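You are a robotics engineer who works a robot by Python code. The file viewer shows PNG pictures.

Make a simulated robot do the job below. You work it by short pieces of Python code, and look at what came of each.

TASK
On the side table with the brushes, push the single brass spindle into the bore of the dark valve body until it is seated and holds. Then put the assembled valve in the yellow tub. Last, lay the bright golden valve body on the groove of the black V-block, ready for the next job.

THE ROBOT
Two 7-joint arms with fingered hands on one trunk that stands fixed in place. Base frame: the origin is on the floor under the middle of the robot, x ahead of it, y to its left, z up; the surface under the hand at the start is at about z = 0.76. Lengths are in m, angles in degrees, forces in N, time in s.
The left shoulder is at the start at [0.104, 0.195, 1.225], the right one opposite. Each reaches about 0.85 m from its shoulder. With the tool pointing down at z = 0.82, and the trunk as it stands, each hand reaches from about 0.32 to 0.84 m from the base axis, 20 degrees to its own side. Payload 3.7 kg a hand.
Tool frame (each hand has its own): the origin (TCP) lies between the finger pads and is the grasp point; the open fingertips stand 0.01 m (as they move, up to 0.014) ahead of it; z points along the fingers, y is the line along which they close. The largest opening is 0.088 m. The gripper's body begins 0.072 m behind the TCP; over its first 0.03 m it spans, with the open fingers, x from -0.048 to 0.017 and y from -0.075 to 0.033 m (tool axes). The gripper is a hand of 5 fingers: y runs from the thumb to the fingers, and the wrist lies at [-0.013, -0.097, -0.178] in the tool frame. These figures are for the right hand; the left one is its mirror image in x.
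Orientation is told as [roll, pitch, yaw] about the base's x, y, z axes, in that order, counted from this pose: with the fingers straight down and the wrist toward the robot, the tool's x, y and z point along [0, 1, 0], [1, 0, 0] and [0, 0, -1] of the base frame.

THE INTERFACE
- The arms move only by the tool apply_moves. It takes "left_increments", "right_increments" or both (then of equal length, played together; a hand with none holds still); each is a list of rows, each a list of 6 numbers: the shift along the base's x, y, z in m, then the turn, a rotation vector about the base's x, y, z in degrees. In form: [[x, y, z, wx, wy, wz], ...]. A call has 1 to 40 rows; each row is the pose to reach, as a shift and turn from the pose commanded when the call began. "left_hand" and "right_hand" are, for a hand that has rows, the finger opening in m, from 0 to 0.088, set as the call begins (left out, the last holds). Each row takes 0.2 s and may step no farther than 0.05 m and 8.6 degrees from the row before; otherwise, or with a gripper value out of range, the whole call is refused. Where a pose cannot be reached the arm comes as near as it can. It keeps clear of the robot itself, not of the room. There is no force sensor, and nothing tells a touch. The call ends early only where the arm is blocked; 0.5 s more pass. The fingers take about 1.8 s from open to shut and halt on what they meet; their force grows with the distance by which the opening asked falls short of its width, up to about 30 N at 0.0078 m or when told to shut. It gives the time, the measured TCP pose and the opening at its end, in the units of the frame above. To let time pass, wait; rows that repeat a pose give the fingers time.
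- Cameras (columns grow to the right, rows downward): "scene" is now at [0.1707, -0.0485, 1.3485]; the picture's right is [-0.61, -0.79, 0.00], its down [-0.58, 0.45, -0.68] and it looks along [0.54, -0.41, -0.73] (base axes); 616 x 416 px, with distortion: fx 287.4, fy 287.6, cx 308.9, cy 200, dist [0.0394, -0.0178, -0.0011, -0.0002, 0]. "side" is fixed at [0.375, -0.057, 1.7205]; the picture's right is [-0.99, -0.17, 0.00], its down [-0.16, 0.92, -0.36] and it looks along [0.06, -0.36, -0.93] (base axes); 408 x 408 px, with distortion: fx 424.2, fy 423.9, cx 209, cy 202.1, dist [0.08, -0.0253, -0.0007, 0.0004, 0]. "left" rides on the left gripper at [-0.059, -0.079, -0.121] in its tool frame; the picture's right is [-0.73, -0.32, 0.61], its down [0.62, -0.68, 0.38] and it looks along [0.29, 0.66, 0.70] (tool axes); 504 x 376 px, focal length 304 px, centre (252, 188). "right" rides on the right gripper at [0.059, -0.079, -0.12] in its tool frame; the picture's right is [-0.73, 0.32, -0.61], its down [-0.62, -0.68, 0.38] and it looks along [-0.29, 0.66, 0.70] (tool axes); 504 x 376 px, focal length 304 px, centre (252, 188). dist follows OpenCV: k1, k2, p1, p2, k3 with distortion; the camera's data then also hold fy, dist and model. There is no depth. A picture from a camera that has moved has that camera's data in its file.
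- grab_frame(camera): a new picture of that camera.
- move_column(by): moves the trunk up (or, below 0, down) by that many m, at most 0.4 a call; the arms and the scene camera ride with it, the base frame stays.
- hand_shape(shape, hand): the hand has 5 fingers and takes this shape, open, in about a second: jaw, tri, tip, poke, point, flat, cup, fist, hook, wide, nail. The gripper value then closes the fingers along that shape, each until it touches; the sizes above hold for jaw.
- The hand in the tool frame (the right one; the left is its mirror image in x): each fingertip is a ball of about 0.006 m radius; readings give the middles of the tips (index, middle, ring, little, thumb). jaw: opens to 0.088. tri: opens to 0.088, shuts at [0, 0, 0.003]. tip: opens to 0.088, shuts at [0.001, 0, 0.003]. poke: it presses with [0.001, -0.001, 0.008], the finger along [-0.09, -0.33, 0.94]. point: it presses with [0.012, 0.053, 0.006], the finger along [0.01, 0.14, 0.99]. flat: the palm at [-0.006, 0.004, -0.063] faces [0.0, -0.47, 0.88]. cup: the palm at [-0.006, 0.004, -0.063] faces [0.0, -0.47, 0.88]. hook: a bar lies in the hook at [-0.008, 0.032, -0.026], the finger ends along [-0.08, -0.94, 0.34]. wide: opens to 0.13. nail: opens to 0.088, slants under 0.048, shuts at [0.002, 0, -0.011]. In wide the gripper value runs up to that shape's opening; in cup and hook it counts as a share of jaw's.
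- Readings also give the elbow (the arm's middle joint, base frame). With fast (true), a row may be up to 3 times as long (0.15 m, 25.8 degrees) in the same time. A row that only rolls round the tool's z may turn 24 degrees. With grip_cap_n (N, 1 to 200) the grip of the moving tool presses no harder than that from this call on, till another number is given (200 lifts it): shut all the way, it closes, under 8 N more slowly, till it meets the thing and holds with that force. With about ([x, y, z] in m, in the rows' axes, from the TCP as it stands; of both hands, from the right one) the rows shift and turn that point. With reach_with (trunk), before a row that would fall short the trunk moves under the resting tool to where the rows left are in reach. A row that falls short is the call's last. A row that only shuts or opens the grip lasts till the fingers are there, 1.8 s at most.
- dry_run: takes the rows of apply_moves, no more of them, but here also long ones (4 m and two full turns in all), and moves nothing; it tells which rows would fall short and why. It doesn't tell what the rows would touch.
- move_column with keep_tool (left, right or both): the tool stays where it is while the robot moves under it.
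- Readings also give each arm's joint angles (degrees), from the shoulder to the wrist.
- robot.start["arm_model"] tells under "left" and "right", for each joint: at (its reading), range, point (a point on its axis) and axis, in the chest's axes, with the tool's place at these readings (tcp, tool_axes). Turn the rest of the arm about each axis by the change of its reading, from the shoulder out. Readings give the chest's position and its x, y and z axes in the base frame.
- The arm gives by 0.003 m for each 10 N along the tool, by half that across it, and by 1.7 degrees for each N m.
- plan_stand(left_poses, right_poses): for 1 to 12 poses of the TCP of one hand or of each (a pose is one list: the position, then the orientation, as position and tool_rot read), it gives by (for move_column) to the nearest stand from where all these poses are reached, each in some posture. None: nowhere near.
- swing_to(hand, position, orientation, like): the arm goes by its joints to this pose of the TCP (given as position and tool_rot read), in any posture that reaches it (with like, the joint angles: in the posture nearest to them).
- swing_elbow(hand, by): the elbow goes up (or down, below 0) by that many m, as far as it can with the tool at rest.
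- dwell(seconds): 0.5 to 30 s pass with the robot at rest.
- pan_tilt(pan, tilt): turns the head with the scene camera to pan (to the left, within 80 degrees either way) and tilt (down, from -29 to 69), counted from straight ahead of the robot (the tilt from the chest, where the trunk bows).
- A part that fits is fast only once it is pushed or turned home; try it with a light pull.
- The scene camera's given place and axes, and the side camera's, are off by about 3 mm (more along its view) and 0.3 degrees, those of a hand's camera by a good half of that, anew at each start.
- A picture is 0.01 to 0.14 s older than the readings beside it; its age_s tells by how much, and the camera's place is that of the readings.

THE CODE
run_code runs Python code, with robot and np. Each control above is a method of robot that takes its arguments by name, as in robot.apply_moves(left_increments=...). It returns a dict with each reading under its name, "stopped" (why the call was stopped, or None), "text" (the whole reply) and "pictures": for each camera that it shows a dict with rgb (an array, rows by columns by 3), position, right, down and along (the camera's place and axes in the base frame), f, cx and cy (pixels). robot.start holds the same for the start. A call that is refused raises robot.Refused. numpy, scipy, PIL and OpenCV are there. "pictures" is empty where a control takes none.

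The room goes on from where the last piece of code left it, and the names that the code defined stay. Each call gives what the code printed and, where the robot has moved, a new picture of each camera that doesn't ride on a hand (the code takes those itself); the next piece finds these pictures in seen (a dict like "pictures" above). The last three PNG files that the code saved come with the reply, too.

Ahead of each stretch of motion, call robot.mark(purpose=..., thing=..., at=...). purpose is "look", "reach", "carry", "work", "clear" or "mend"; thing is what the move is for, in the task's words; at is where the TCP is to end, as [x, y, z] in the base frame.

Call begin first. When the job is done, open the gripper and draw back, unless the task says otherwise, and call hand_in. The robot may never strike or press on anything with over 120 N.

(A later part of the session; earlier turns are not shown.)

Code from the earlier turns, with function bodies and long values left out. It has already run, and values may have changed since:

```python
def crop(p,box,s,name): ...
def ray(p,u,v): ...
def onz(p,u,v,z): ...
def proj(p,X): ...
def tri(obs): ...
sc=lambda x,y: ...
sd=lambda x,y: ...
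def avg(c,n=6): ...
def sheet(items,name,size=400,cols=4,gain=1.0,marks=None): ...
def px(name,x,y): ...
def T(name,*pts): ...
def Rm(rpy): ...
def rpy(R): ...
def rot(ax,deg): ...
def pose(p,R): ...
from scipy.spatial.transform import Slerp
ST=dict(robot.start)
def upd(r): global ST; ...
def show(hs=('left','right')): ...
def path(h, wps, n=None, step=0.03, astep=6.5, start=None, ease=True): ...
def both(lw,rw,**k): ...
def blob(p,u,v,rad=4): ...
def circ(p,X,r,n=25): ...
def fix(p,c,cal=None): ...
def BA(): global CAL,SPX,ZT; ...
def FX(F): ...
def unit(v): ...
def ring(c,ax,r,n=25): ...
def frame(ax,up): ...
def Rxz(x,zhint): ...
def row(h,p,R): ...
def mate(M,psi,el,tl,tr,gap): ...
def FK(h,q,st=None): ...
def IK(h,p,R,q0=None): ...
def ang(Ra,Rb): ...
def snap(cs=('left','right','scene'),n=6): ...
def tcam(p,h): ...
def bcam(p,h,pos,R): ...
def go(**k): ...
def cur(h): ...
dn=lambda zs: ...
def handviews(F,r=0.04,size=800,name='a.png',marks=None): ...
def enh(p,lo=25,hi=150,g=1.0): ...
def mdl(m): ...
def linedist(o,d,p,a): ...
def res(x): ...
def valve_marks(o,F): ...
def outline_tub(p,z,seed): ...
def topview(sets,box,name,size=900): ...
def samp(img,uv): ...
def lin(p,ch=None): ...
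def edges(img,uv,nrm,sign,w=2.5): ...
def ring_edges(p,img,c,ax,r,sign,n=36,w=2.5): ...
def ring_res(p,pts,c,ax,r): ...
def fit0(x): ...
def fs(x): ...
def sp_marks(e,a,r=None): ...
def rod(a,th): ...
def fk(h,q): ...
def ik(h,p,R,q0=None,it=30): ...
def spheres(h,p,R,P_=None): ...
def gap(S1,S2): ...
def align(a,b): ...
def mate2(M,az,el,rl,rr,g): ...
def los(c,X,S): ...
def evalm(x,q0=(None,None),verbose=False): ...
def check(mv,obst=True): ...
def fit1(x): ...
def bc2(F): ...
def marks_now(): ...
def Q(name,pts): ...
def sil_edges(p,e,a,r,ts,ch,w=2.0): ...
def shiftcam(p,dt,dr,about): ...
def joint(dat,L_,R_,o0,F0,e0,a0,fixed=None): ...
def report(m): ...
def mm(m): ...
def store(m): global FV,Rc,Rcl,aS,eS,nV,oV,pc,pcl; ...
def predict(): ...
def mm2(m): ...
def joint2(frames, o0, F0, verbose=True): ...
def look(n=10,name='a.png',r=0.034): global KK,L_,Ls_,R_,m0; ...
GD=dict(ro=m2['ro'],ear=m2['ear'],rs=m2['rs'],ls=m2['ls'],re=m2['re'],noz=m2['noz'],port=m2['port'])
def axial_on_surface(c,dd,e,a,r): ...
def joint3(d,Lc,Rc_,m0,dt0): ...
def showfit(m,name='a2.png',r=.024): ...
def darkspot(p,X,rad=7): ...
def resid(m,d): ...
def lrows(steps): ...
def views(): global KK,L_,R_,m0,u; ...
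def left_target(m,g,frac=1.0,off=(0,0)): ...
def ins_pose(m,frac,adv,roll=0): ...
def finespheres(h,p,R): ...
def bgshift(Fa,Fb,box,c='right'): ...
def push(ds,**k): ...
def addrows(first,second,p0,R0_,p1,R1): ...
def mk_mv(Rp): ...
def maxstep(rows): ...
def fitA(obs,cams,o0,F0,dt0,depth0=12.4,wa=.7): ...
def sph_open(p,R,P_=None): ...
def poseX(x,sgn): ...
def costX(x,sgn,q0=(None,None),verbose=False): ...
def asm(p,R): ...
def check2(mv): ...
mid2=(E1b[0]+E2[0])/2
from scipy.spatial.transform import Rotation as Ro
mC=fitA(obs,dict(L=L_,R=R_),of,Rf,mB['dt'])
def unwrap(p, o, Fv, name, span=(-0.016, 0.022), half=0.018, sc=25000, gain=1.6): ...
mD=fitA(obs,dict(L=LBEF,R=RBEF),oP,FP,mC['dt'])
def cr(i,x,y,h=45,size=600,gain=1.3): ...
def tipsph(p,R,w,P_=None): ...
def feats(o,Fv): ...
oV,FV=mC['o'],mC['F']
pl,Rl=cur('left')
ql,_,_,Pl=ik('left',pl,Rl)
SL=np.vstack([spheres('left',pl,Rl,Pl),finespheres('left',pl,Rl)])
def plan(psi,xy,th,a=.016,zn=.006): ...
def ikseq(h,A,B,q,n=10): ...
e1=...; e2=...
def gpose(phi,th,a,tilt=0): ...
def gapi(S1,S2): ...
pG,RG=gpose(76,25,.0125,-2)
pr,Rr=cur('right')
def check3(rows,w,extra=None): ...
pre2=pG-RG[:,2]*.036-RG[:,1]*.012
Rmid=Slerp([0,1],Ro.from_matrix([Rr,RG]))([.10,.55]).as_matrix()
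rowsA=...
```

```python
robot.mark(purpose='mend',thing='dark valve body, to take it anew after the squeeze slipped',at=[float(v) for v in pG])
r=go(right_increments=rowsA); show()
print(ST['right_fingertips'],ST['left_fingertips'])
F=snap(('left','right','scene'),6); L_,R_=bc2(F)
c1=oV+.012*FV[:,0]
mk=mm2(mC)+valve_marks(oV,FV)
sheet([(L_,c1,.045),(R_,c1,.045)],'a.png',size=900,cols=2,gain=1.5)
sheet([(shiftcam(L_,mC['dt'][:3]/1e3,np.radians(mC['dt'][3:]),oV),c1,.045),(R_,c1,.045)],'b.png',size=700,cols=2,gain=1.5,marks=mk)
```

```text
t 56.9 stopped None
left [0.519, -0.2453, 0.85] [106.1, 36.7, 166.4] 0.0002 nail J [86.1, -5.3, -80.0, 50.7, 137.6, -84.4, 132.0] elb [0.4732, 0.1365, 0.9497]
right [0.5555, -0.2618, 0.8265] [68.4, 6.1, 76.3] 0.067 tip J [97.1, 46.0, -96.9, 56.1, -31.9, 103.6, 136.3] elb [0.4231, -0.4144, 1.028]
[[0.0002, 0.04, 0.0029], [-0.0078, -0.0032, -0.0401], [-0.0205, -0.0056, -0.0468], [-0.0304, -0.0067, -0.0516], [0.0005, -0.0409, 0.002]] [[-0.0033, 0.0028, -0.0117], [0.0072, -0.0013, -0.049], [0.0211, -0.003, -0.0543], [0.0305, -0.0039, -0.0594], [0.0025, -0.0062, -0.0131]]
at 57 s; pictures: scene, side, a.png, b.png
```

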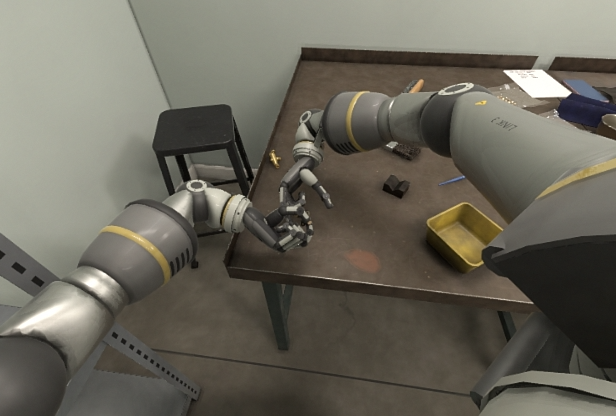

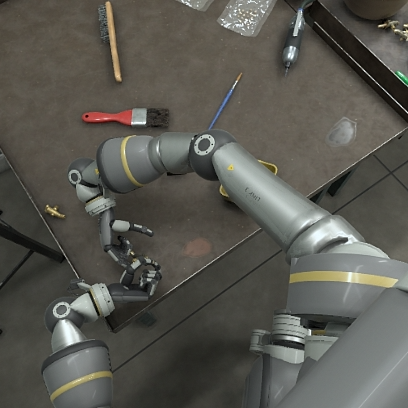

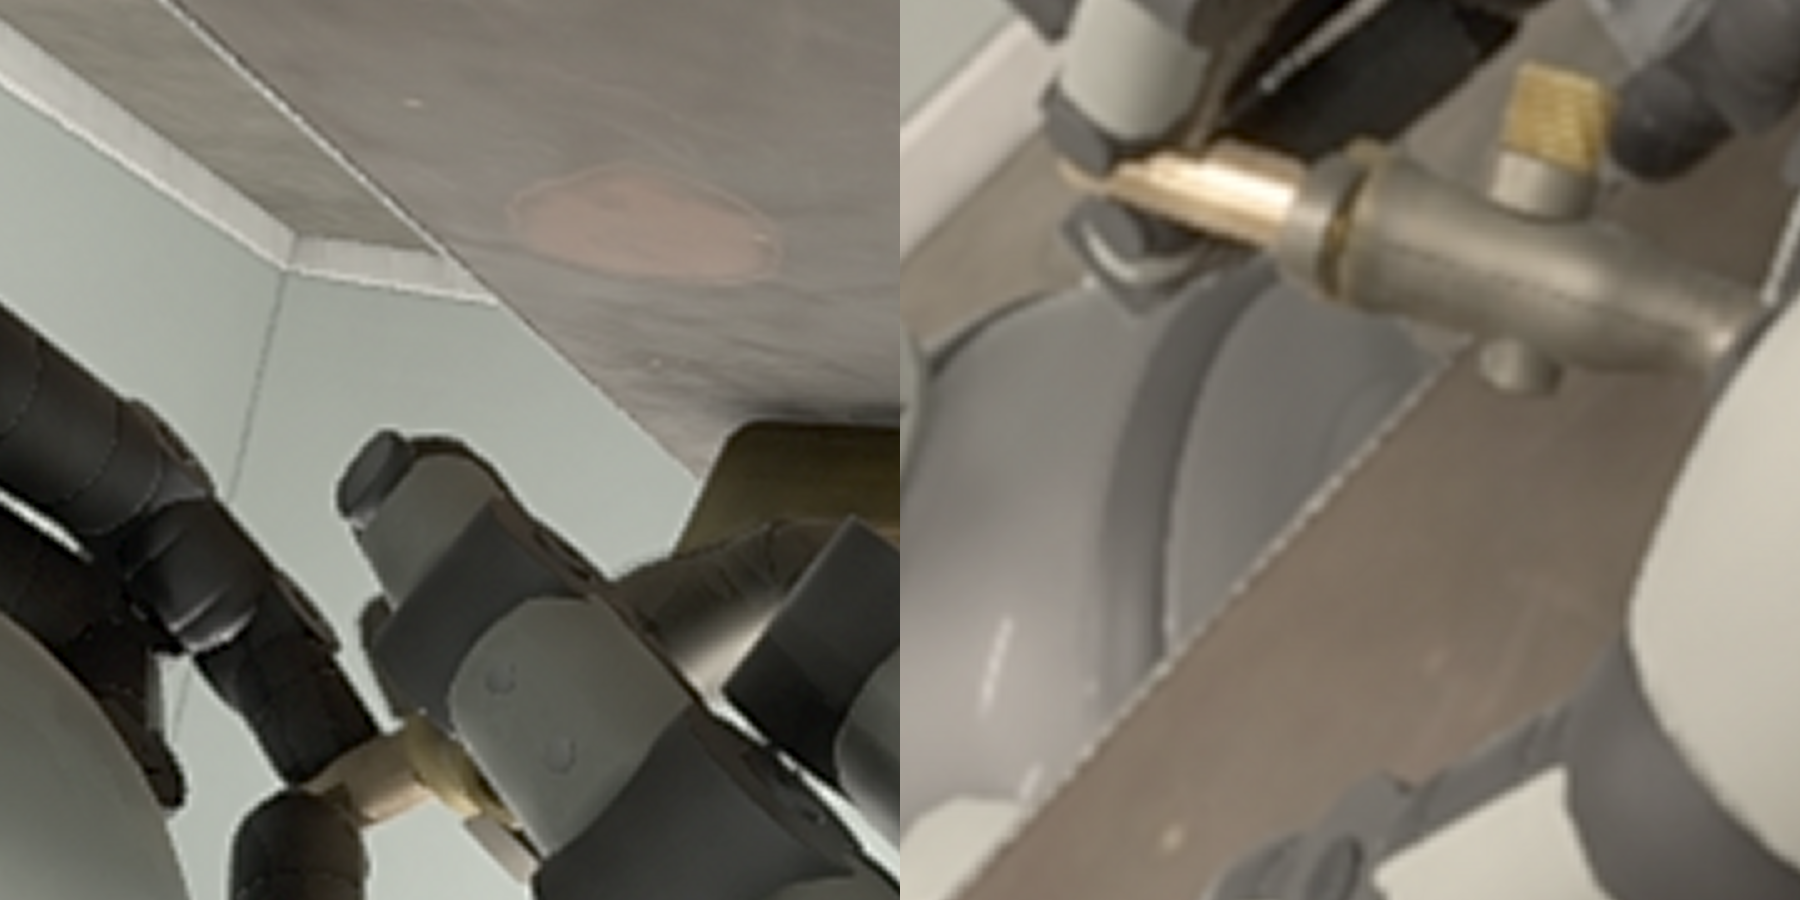

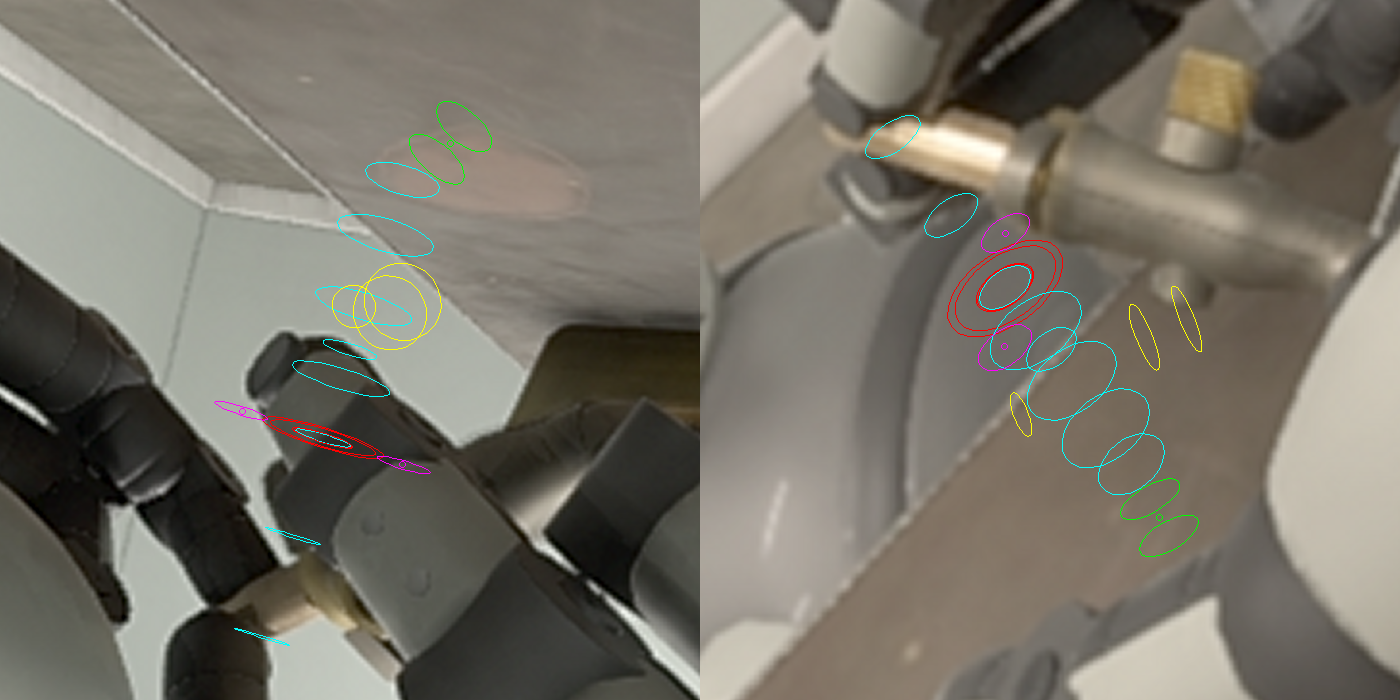

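```python
F=snap(('left','right','scene','side'),6); L_,R_=bc2(F)
r=robot.grab_frame(camera='left')
pr,Rr=cur('right')
c2=e1*.5+e2*.5
sheet([(L_,c2,.06),(R_,c2,.06)],'a.png',size=900,cols=2,gain=1.5)
sheet([(F['scene'],c2,.07),(F['side'],c2,.09)],'b.png',size=800,cols=2,gain=1.3)
```

```text
at 57 s; pictures: a.png, b.png
```

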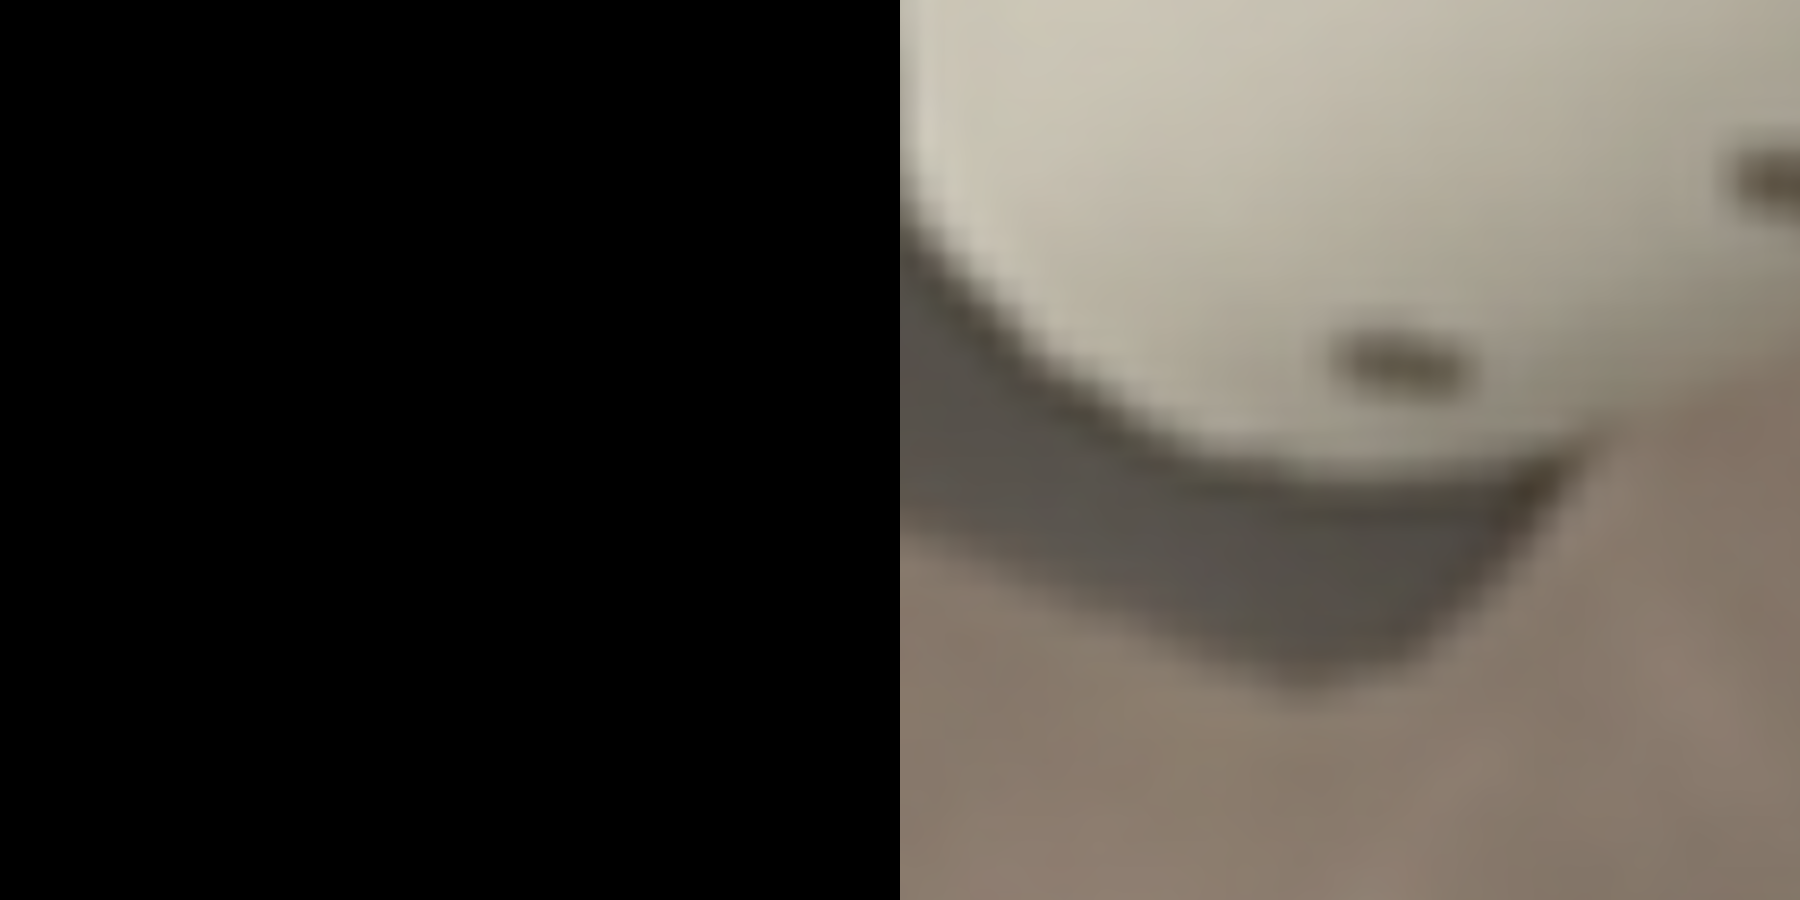

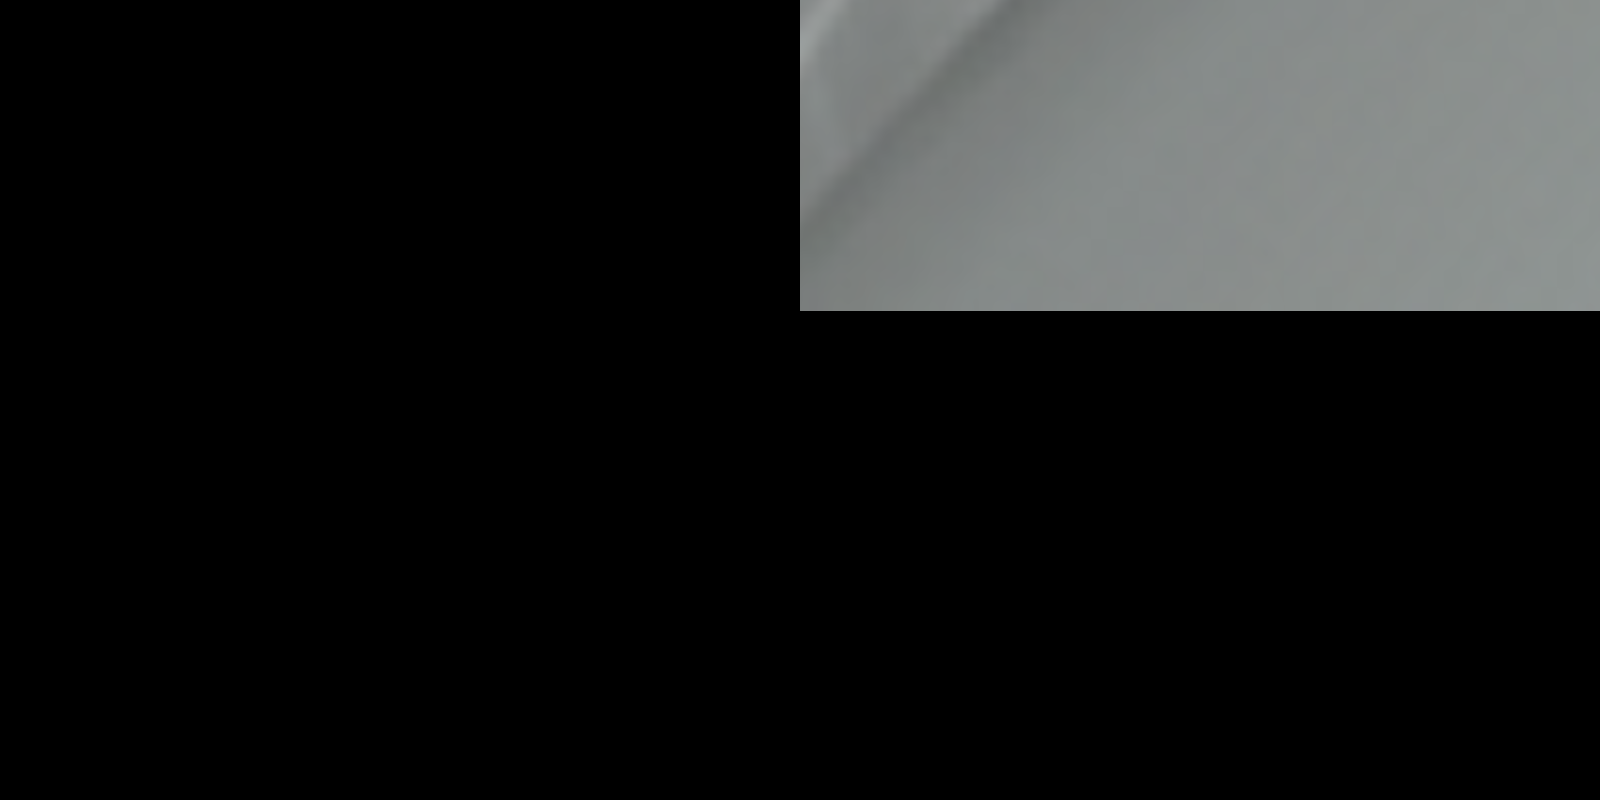

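```python
c2=mid2.copy()
sheet([(L_,c2,.06),(R_,c2,.06)],'a.png',size=900,cols=2,gain=1.5)
sheet([(F['scene'],c2,.07),(F['side'],c2,.09)],'b.png',size=800,cols=2,gain=1.3)
```

```text
at 57 s; pictures: a.png, b.png
```

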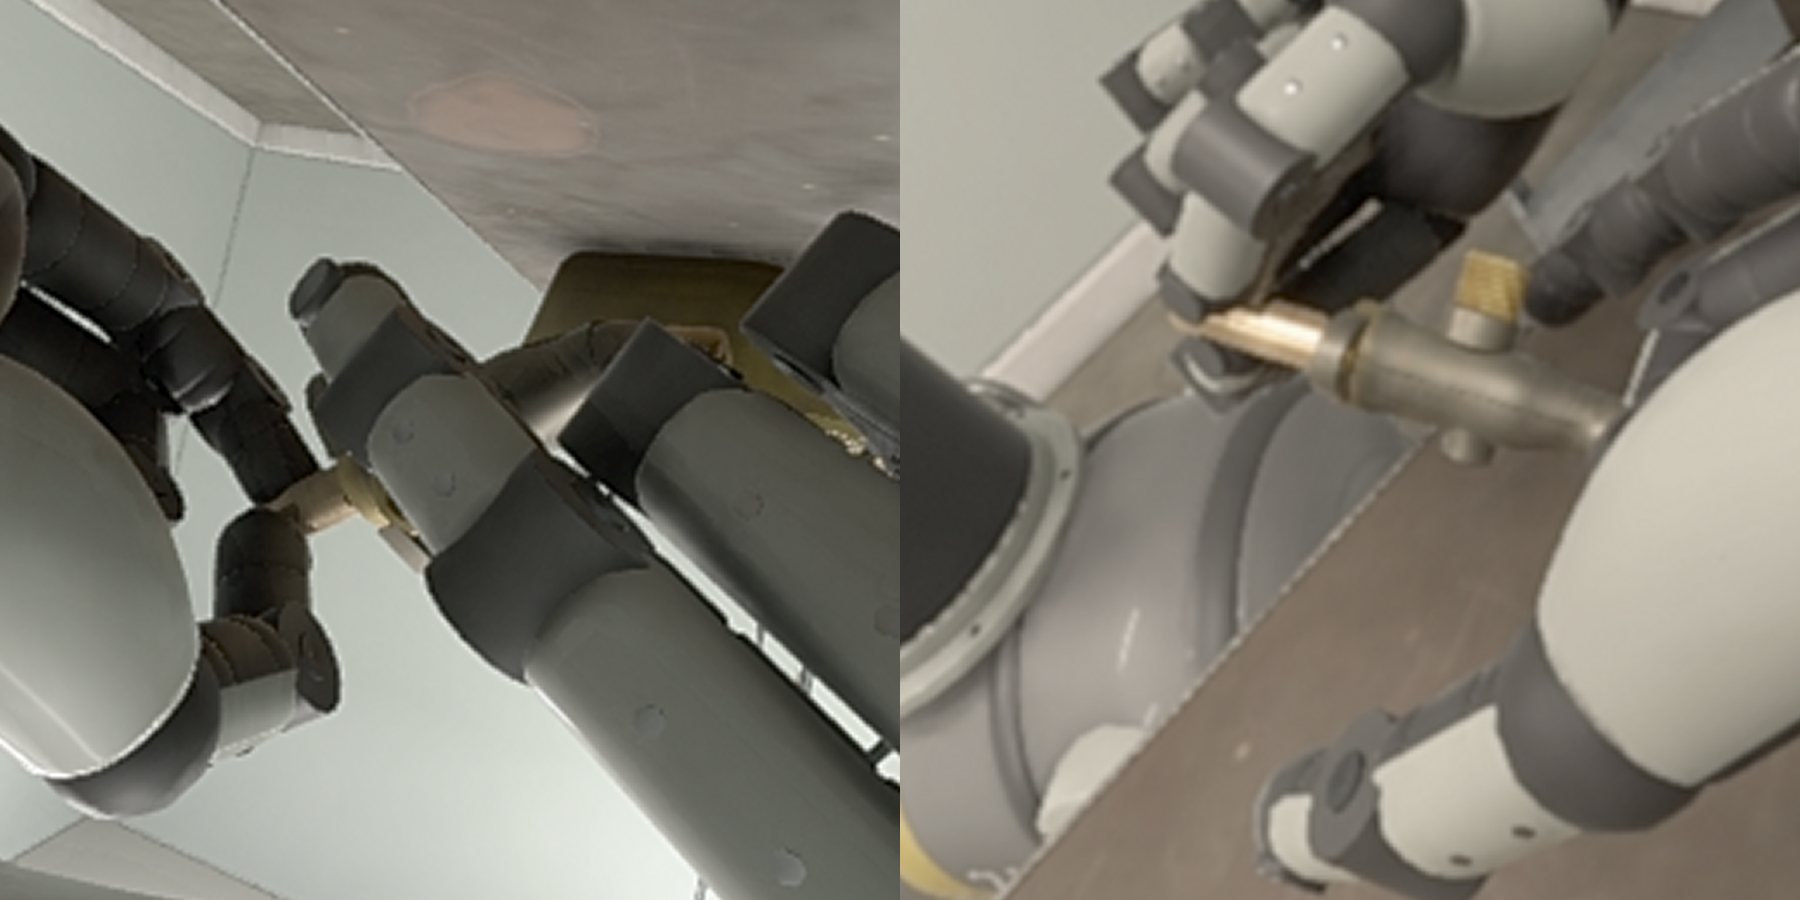

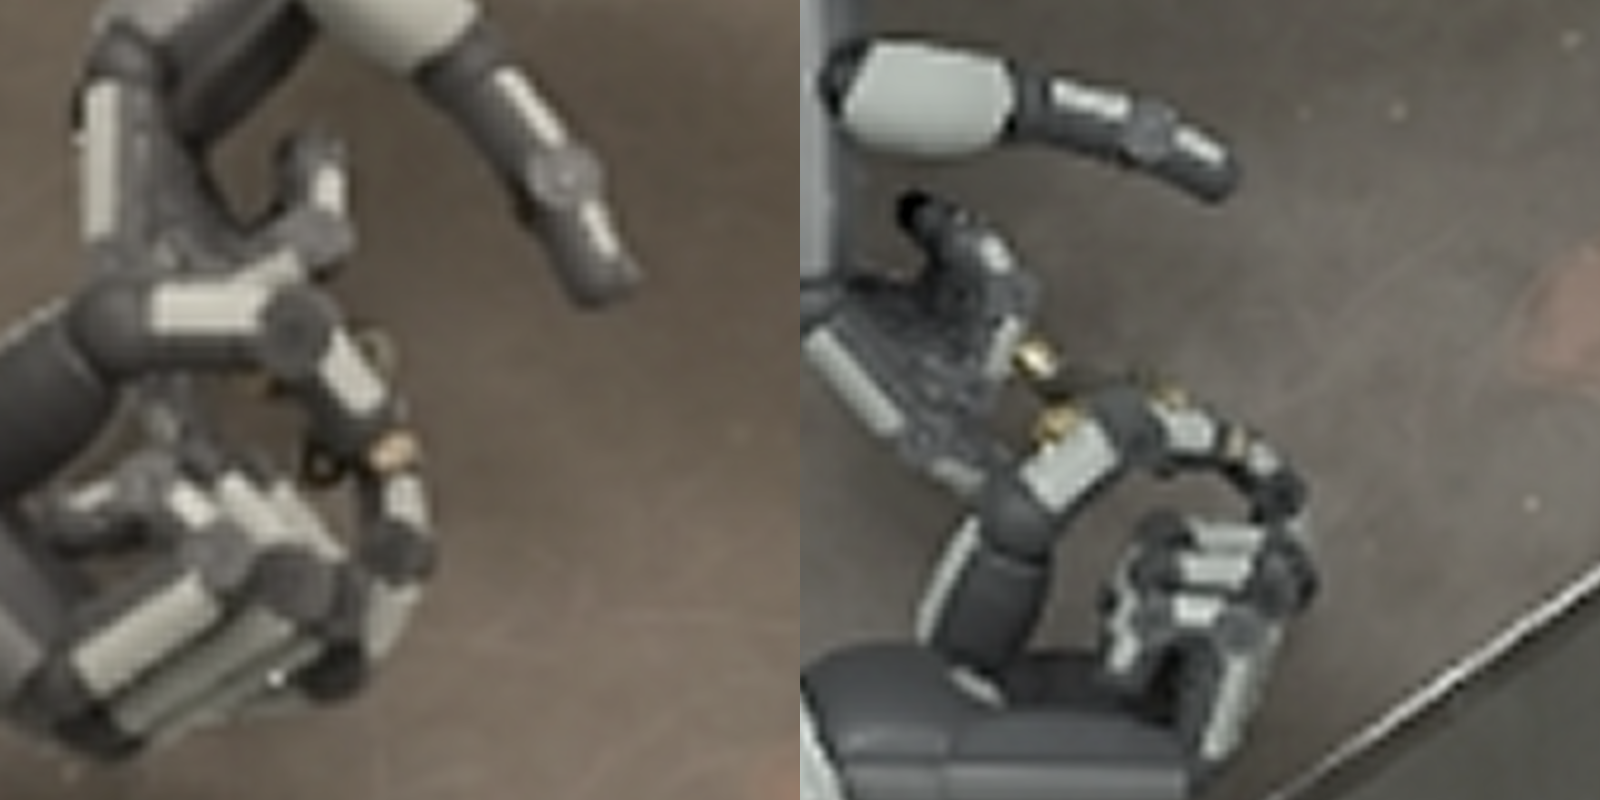

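```python
n='a.png'; q=lambda *p:Q(n,list(p))
obs={'L':dict(noz=q((703,356))[0],sil=q((300,480),(330,467),(315,532),(350,512)),body=q((490,360))),
     'R':dict(port=q((1497,255))[0],boss=q((1465,452))[0],earTb=q((1355,356))[0],rear=q((1172,312))[0],sil=q((1290,300),(1325,312),(1250,358),(1305,372)),body=q((1420,325),(1540,362),(1370,408),(1510,447)))}
mE=fitA(obs,dict(L=L_,R=R_),mD['o'],mD['F'],mC['dt'],depth0=12.3)
oV,FV=mE['o'],mE['F']
print(oV,FV.T.round(3),'rear',mE['e']-mE['ls']*mE['a'],'noz',oV+FV@[.046,0,.006])
sheet([(mE['L'],c2,.05),(R_,c2,.05),(F['side'],c2,.06)],'b.png',size=660,cols=3,gain=1.5,marks=mm2(mE)+valve_marks(oV,FV))
print('in left',((oV-pl)@Rl*1e3).round(1),(Rl.T@FV).T.round(2))
print('in right',((oV-pr)@Rr*1e3).round(1),(Rr.T@FV).T.round(2))
tl=np.array(ST['left_fingertips'])@Rl.T+pl
for i in(0,4): print('left tip in valve frame',((tl[i]-oV)@FV*1e3).round(1))
tr=np.array(ST['right_fingertips'])@Rr.T+pr
for i in range(5): print('right tip in valve frame',((tr[i]-oV)@FV*1e3).round(1))
oL=(oV-pl)@Rl; FL=Rl.T@FV
print(gapi(tipsph(pr,Rr,.068),asm(pl,Rl)))
```

```text
rms 0.65 depth, angles [10.92  0.55  0.2 ] sd [1.11 1.42 1.29 1.78 1.18 1.59 1.36 1.07 1.1 ] cam [-0.9  2.1  2.8  0.2 -0.5 -0.3  0.   0.   0. ]
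[ 0.5403 -0.2416  0.8393] [[ 0.808 -0.221 -0.546]
 [ 0.498  0.751  0.434]
 [ 0.314 -0.623  0.717]] rear [ 0.519  -0.236   0.8534] noz [ 0.5794 -0.2555  0.8185]
in left [-16.8  -9.3 -14.7] [[-0.91 -0.34 -0.23]
 [ 0.39 -0.5  -0.77]
 [ 0.15 -0.79  0.59]]
in right [20.5 14.9 12.4] [[-0.82  0.03 -0.58]
 [ 0.37  0.8  -0.48]
 [ 0.45 -0.6  -0.66]]
left tip in valve frame [-17.1  -3.2  -5.8]
left tip in valve frame [-19.    4.7   1.4]
right tip in valve frame [ 22.9  17.1 -17.9]
right tip in valve frame [52.8  0.2 33.1]
right tip in valve frame [67.  -3.3 33.3]
right tip in valve frame [77.8 -5.5 32.8]
right tip in valve frame [ 20.5 -46.9  31.6]
(np.float64(0.0001129766217989438), (np.int64(15), np.int64(10)))
at 57 s; pictures: b.png
```

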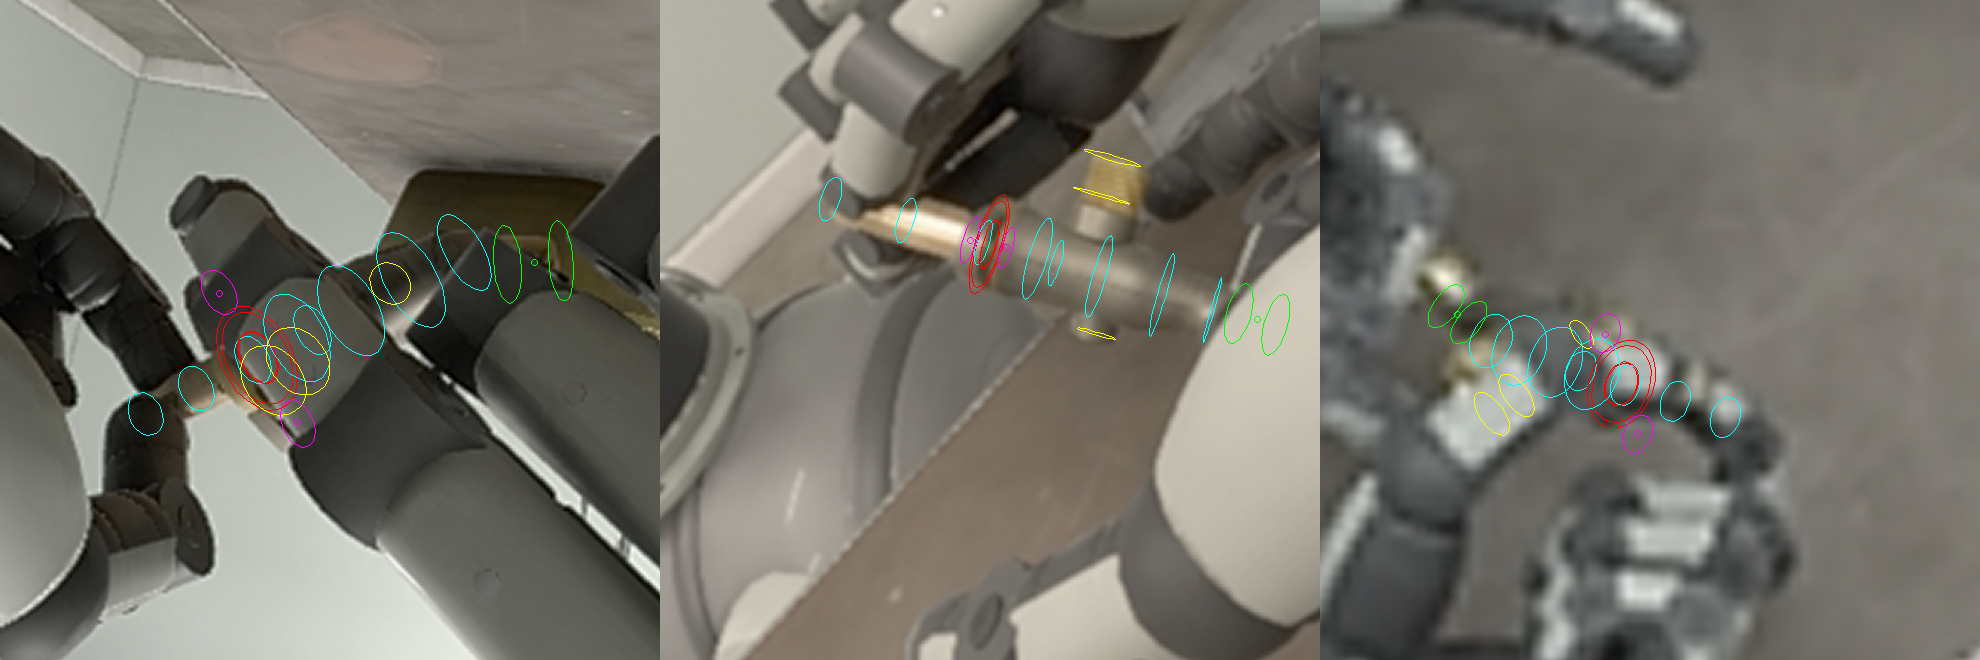

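```python
cb=oV+FV[:,0]*.018
Ls=shiftcam(L_,mC['dt'][:3]/1e3,np.radians(mC['dt'][3:]),oV)
mk=[(ring(tr[i],unit(tr[i]-Ls['position']),.006),'red') for i in(0,)]+[(ring(tl[i],unit(tl[i]-Ls['position']),.006),'lime') for i in(0,4)]
sheet([(Ls,cb,.036)],'a.png',size=1200,cols=1,gain=2.0,marks=mk)
mk=[(ring(tr[i],unit(tr[i]-R_['position']),.006),'red') for i in(0,)]+[(ring(tl[i],unit(tl[i]-R_['position']),.006),'lime') for i in(0,4)]
sheet([(R_,oV+FV[:,0]*.008,.036)],'b.png',size=1200,cols=1,gain=1.3,marks=mk)
mk=[(tr[i],'red') for i in(0,1,4)]+[(tl[i],'lime') for i in(0,4)]+[(oV+FV@GD['noz'],'yellow'),(oV+FV@[.016,.015,0],'yellow'),(oV-.025*FV[:,0],'yellow')]
sheet([(F['scene'],cb,.06),(F['side'],cb,.06)],'c.png',size=700,cols=2,gain=1.3,marks=mk)
```

```text
at 57 s; pictures: a.png, b.png, c.png
```

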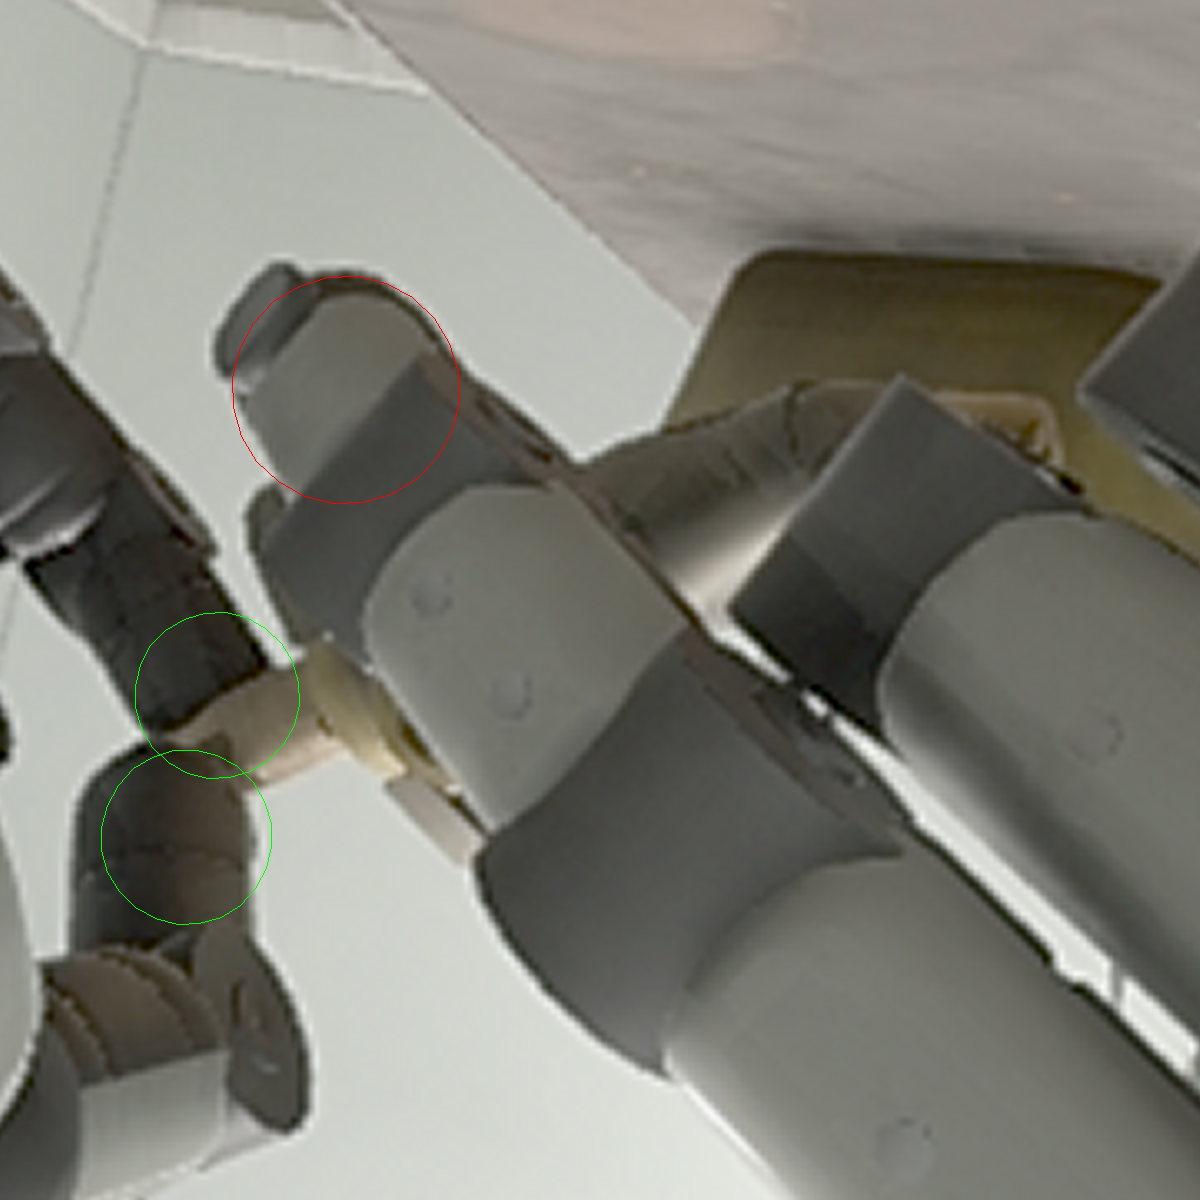

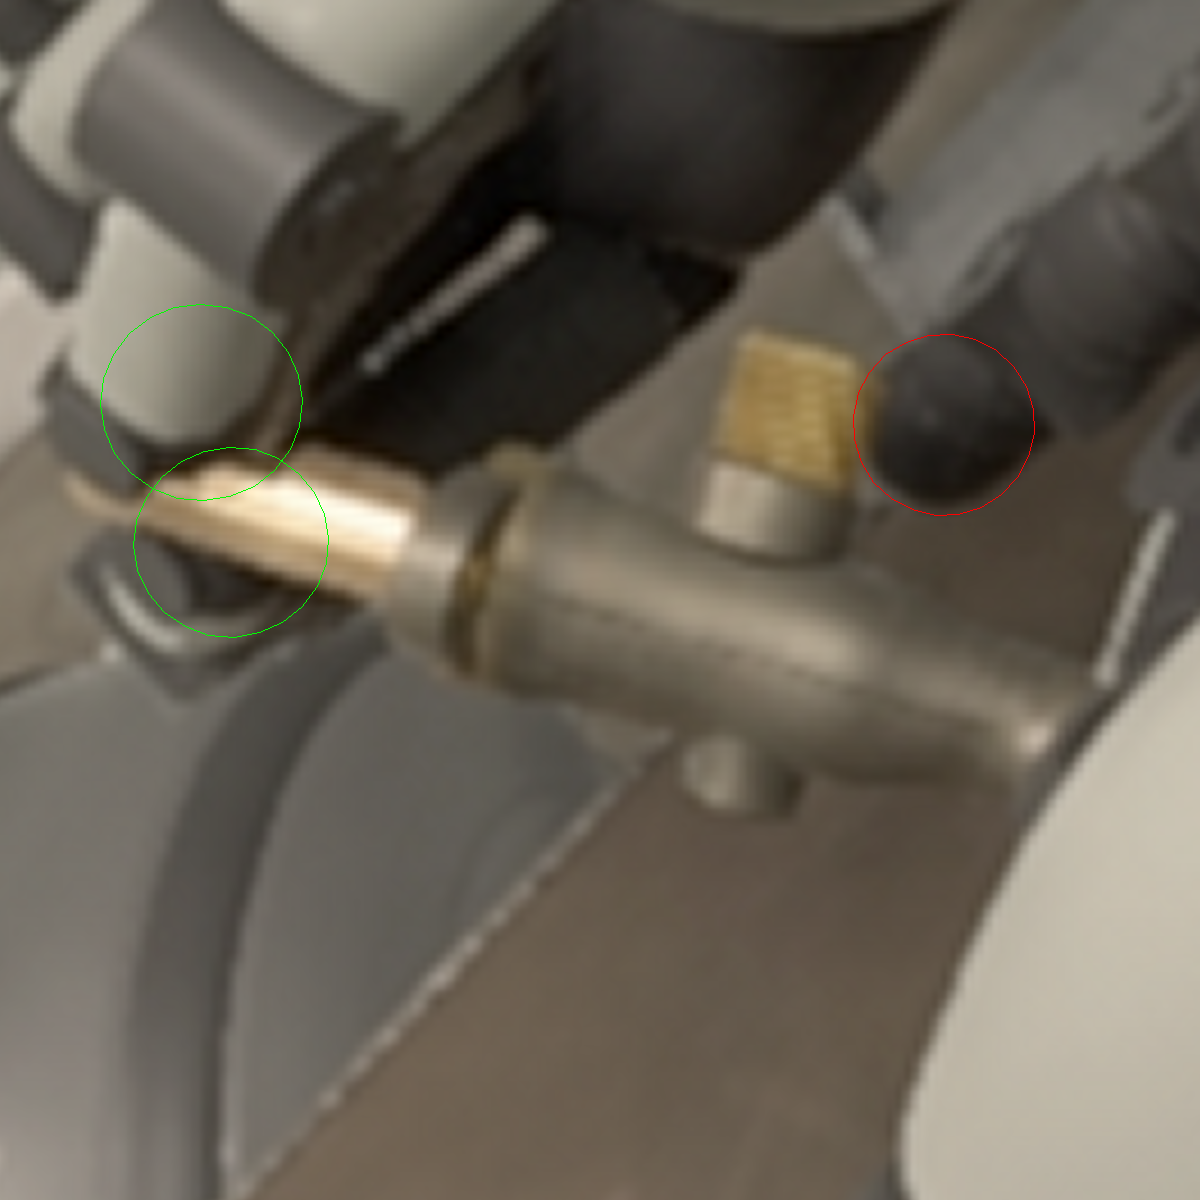

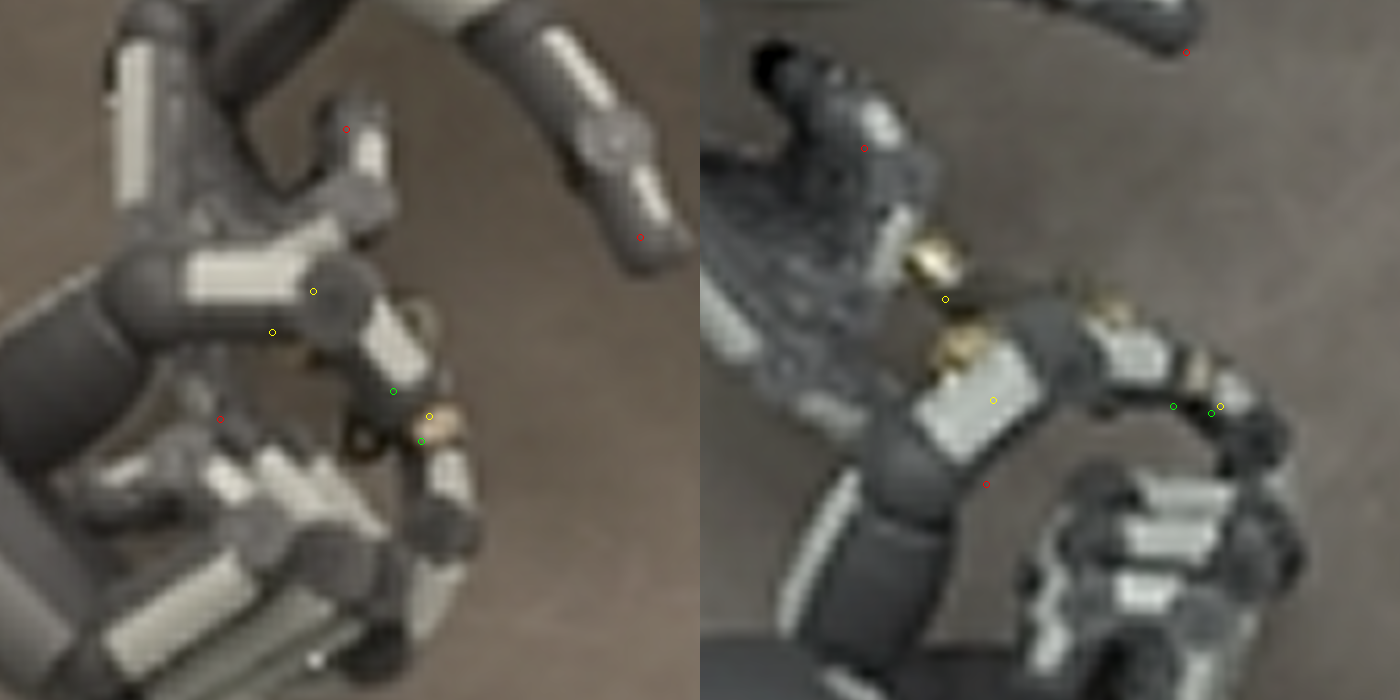

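```python
qa=lambda *p:Q('a.png',list(p)); qb=lambda *p:Q('b.png',list(p))
obs={'L':dict(noz=qa((998,476))[0],sil=qa((262,672),(295,662),(258,788),(335,755)),body=qa((588,460)),earT=qa((440,822))[0],earB=qa((272,560))[0]),
     'R':dict(port=qb((815,352))[0],boss=qb((735,795))[0],earTb=qb((482,580))[0],sil=qb((340,450),(415,478),(240,563),(370,600)),body=qb((590,480),(680,512),(880,570),(570,705),(660,732),(830,775)))}
mE=fitA(obs,dict(L=L_,R=R_),mE['o'],mE['F'],mC['dt'],depth0=12.3)
oV,FV=mE['o'],mE['F']; oL=(oV-pl)@Rl; FL=Rl.T@FV
print('in right',((oV-pr)@Rr*1e3).round(1),(Rr.T@FV).T.round(2))
for i in(0,4): print('right tip in valve frame',((tr[i]-oV)@FV*1e3).round(1))
mk=mm2(mE)+valve_marks(oV,FV)+[(ring(tr[0],unit(tr[0]-Ls['position']),.006),'white')]
sheet([(mE['L'],cb,.04),(R_,oV+FV[:,0]*.008,.04)],'c.png',size=900,cols=2,gain=1.7,marks=mk)
def gp2(az,th,a):
    ax=FV[:,0]; y=FV@[0,np.cos(np.radians(az)),-np.sin(np.radians(az))]; h=np.cross(y,ax); h*=np.sign(h@Rr[:,2])
    z=h*np.cos(np.radians(th))+ax*np.sin(np.radians(th)); R=np.array([np.cross(y,z),y,z]).T
    return oV+ax*a-z*.0025,R
SL=np.vstack([spheres('left',pl,Rl,Pl),finespheres('left',pl,Rl)])
for az in (40,50,60,70):
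  for th in (-45,-35,-25):
    o_=[]
    for a in (.018,.02,.022,.024):
        p,R=gp2(az,th,a); o_.append(round(gap(tipsph(p,R,.013),feats(oV,FV))*1e3,1))
    p,R=gp2(az,th,.022); q,e,m,P_=ik('right',p,R); S=tipsph(p,R,.05,P_); g,ij=gapi(S,SL)
    print(az,th,o_,'left %.4f'%g,[int(i) for i in ij],'noz %.4f low %.3f turn %d marg %d'%(gap(S,asm(pl,Rl)[-2:]),(S[:,2]-S[:,3]).min(),ang(R,Rr),m),((p-pr)@Rr*1e3).round(1))
```

```text
rms 0.66 depth, angles [12.3   1.16  0.37] sd [ 1.1   1.4   1.28  1.35  0.95  1.18 80.23  1.06  1.04] cam [-3.3 -0.9 -0.4  0.3 -1.   0.4  0.   0.   0. ]
in right [20.  15.9 13.5] [[-0.82 -0.   -0.58]
 [ 0.38  0.75 -0.54]
 [ 0.43 -0.67 -0.61]]
right tip in valve frame [ 22.2  16.1 -18.2]
right tip in valve frame [ 22.6 -43.6  36.3]
40 -45 [np.float64(-2.2), np.float64(-1.5), np.float64(-0.7), np.float64(-0.2)] left 0.0128 [2, 3] noz 0.0072 low 0.789 turn 9 marg 7 [ 1.6 15.8 -1.7]
40 -35 [np.float64(-2.8), np.float64(-1.5), np.float64(-0.7), np.float64(-0.2)] left 0.0096 [3, 3] noz 0.0095 low 0.800 turn 1 marg 15 [ 2.1 15.8 -1.8]
40 -25 [np.float64(-3.7), np.float64(-2.4), np.float64(-0.9), np.float64(-0.2)] left 0.0059 [3, 3] noz 0.0122 low 0.810 turn 10 marg 23 [ 2.5 15.8 -1.7]
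50 -45 [np.float64(-0.6), np.float64(-0.1), np.float64(0.4), np.float64(0.9)] left 0.0145 [3, 3] noz 0.0080 low 0.786 turn 12 marg 5 [ 1.6 16.1 -1.7]
50 -35 [np.float64(-0.7), np.float64(-0.0), np.float64(0.4), np.float64(0.9)] left 0.0104 [3, 3] noz 0.0102 low 0.796 turn 8 marg 13 [ 2.1 16.1 -1.7]
50 -25 [np.float64(-1.4), np.float64(-0.4), np.float64(0.4), np.float64(0.9)] left 0.0049 [4, 3] noz 0.0130 low 0.806 turn 13 marg 21 [ 2.5 16.1 -1.7]
60 -45 [np.float64(0.9), np.float64(1.3), np.float64(1.6), np.float64(2.1)] left 0.0176 [3, 3] noz 0.0087 low 0.782 turn 20 marg 4 [ 1.6 16.4 -1.7]
60 -35 [np.float64(0.9), np.float64(1.4), np.float64(1.6), np.float64(2.1)] left 0.0121 [4, 3] noz 0.0110 low 0.792 turn 18 marg 11 [ 2.  16.5 -1.7]
60 -25 [np.float64(1.0), np.float64(1.5), np.float64(1.6), np.float64(2.1)] left 0.0057 [4, 3] noz 0.0138 low 0.802 turn 20 marg 18 [ 2.4 16.5 -1.6]
70 -45 [np.float64(2.3), np.float64(2.7), np.float64(2.8), np.float64(3.2)] left 0.0166 [6, 14] noz 0.0094 low 0.778 turn 29 marg 1 [ 1.5 16.7 -1.6]
70 -35 [np.float64(2.4), np.float64(2.7), np.float64(2.8), np.float64(3.2)] left 0.0136 [23, 14] noz 0.0118 low 0.788 turn 28 marg 8 [ 1.9 16.8 -1.6]
70 -25 [np.float64(2.4), np.float64(2.7), np.float64(2.8), np.float64(3.2)] left 0.0073 [5, 3] noz 0.0146 low 0.797 turn 30 marg 15 [ 2.3 16.9 -1.5]
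at 57 s; pictures: c.png
```

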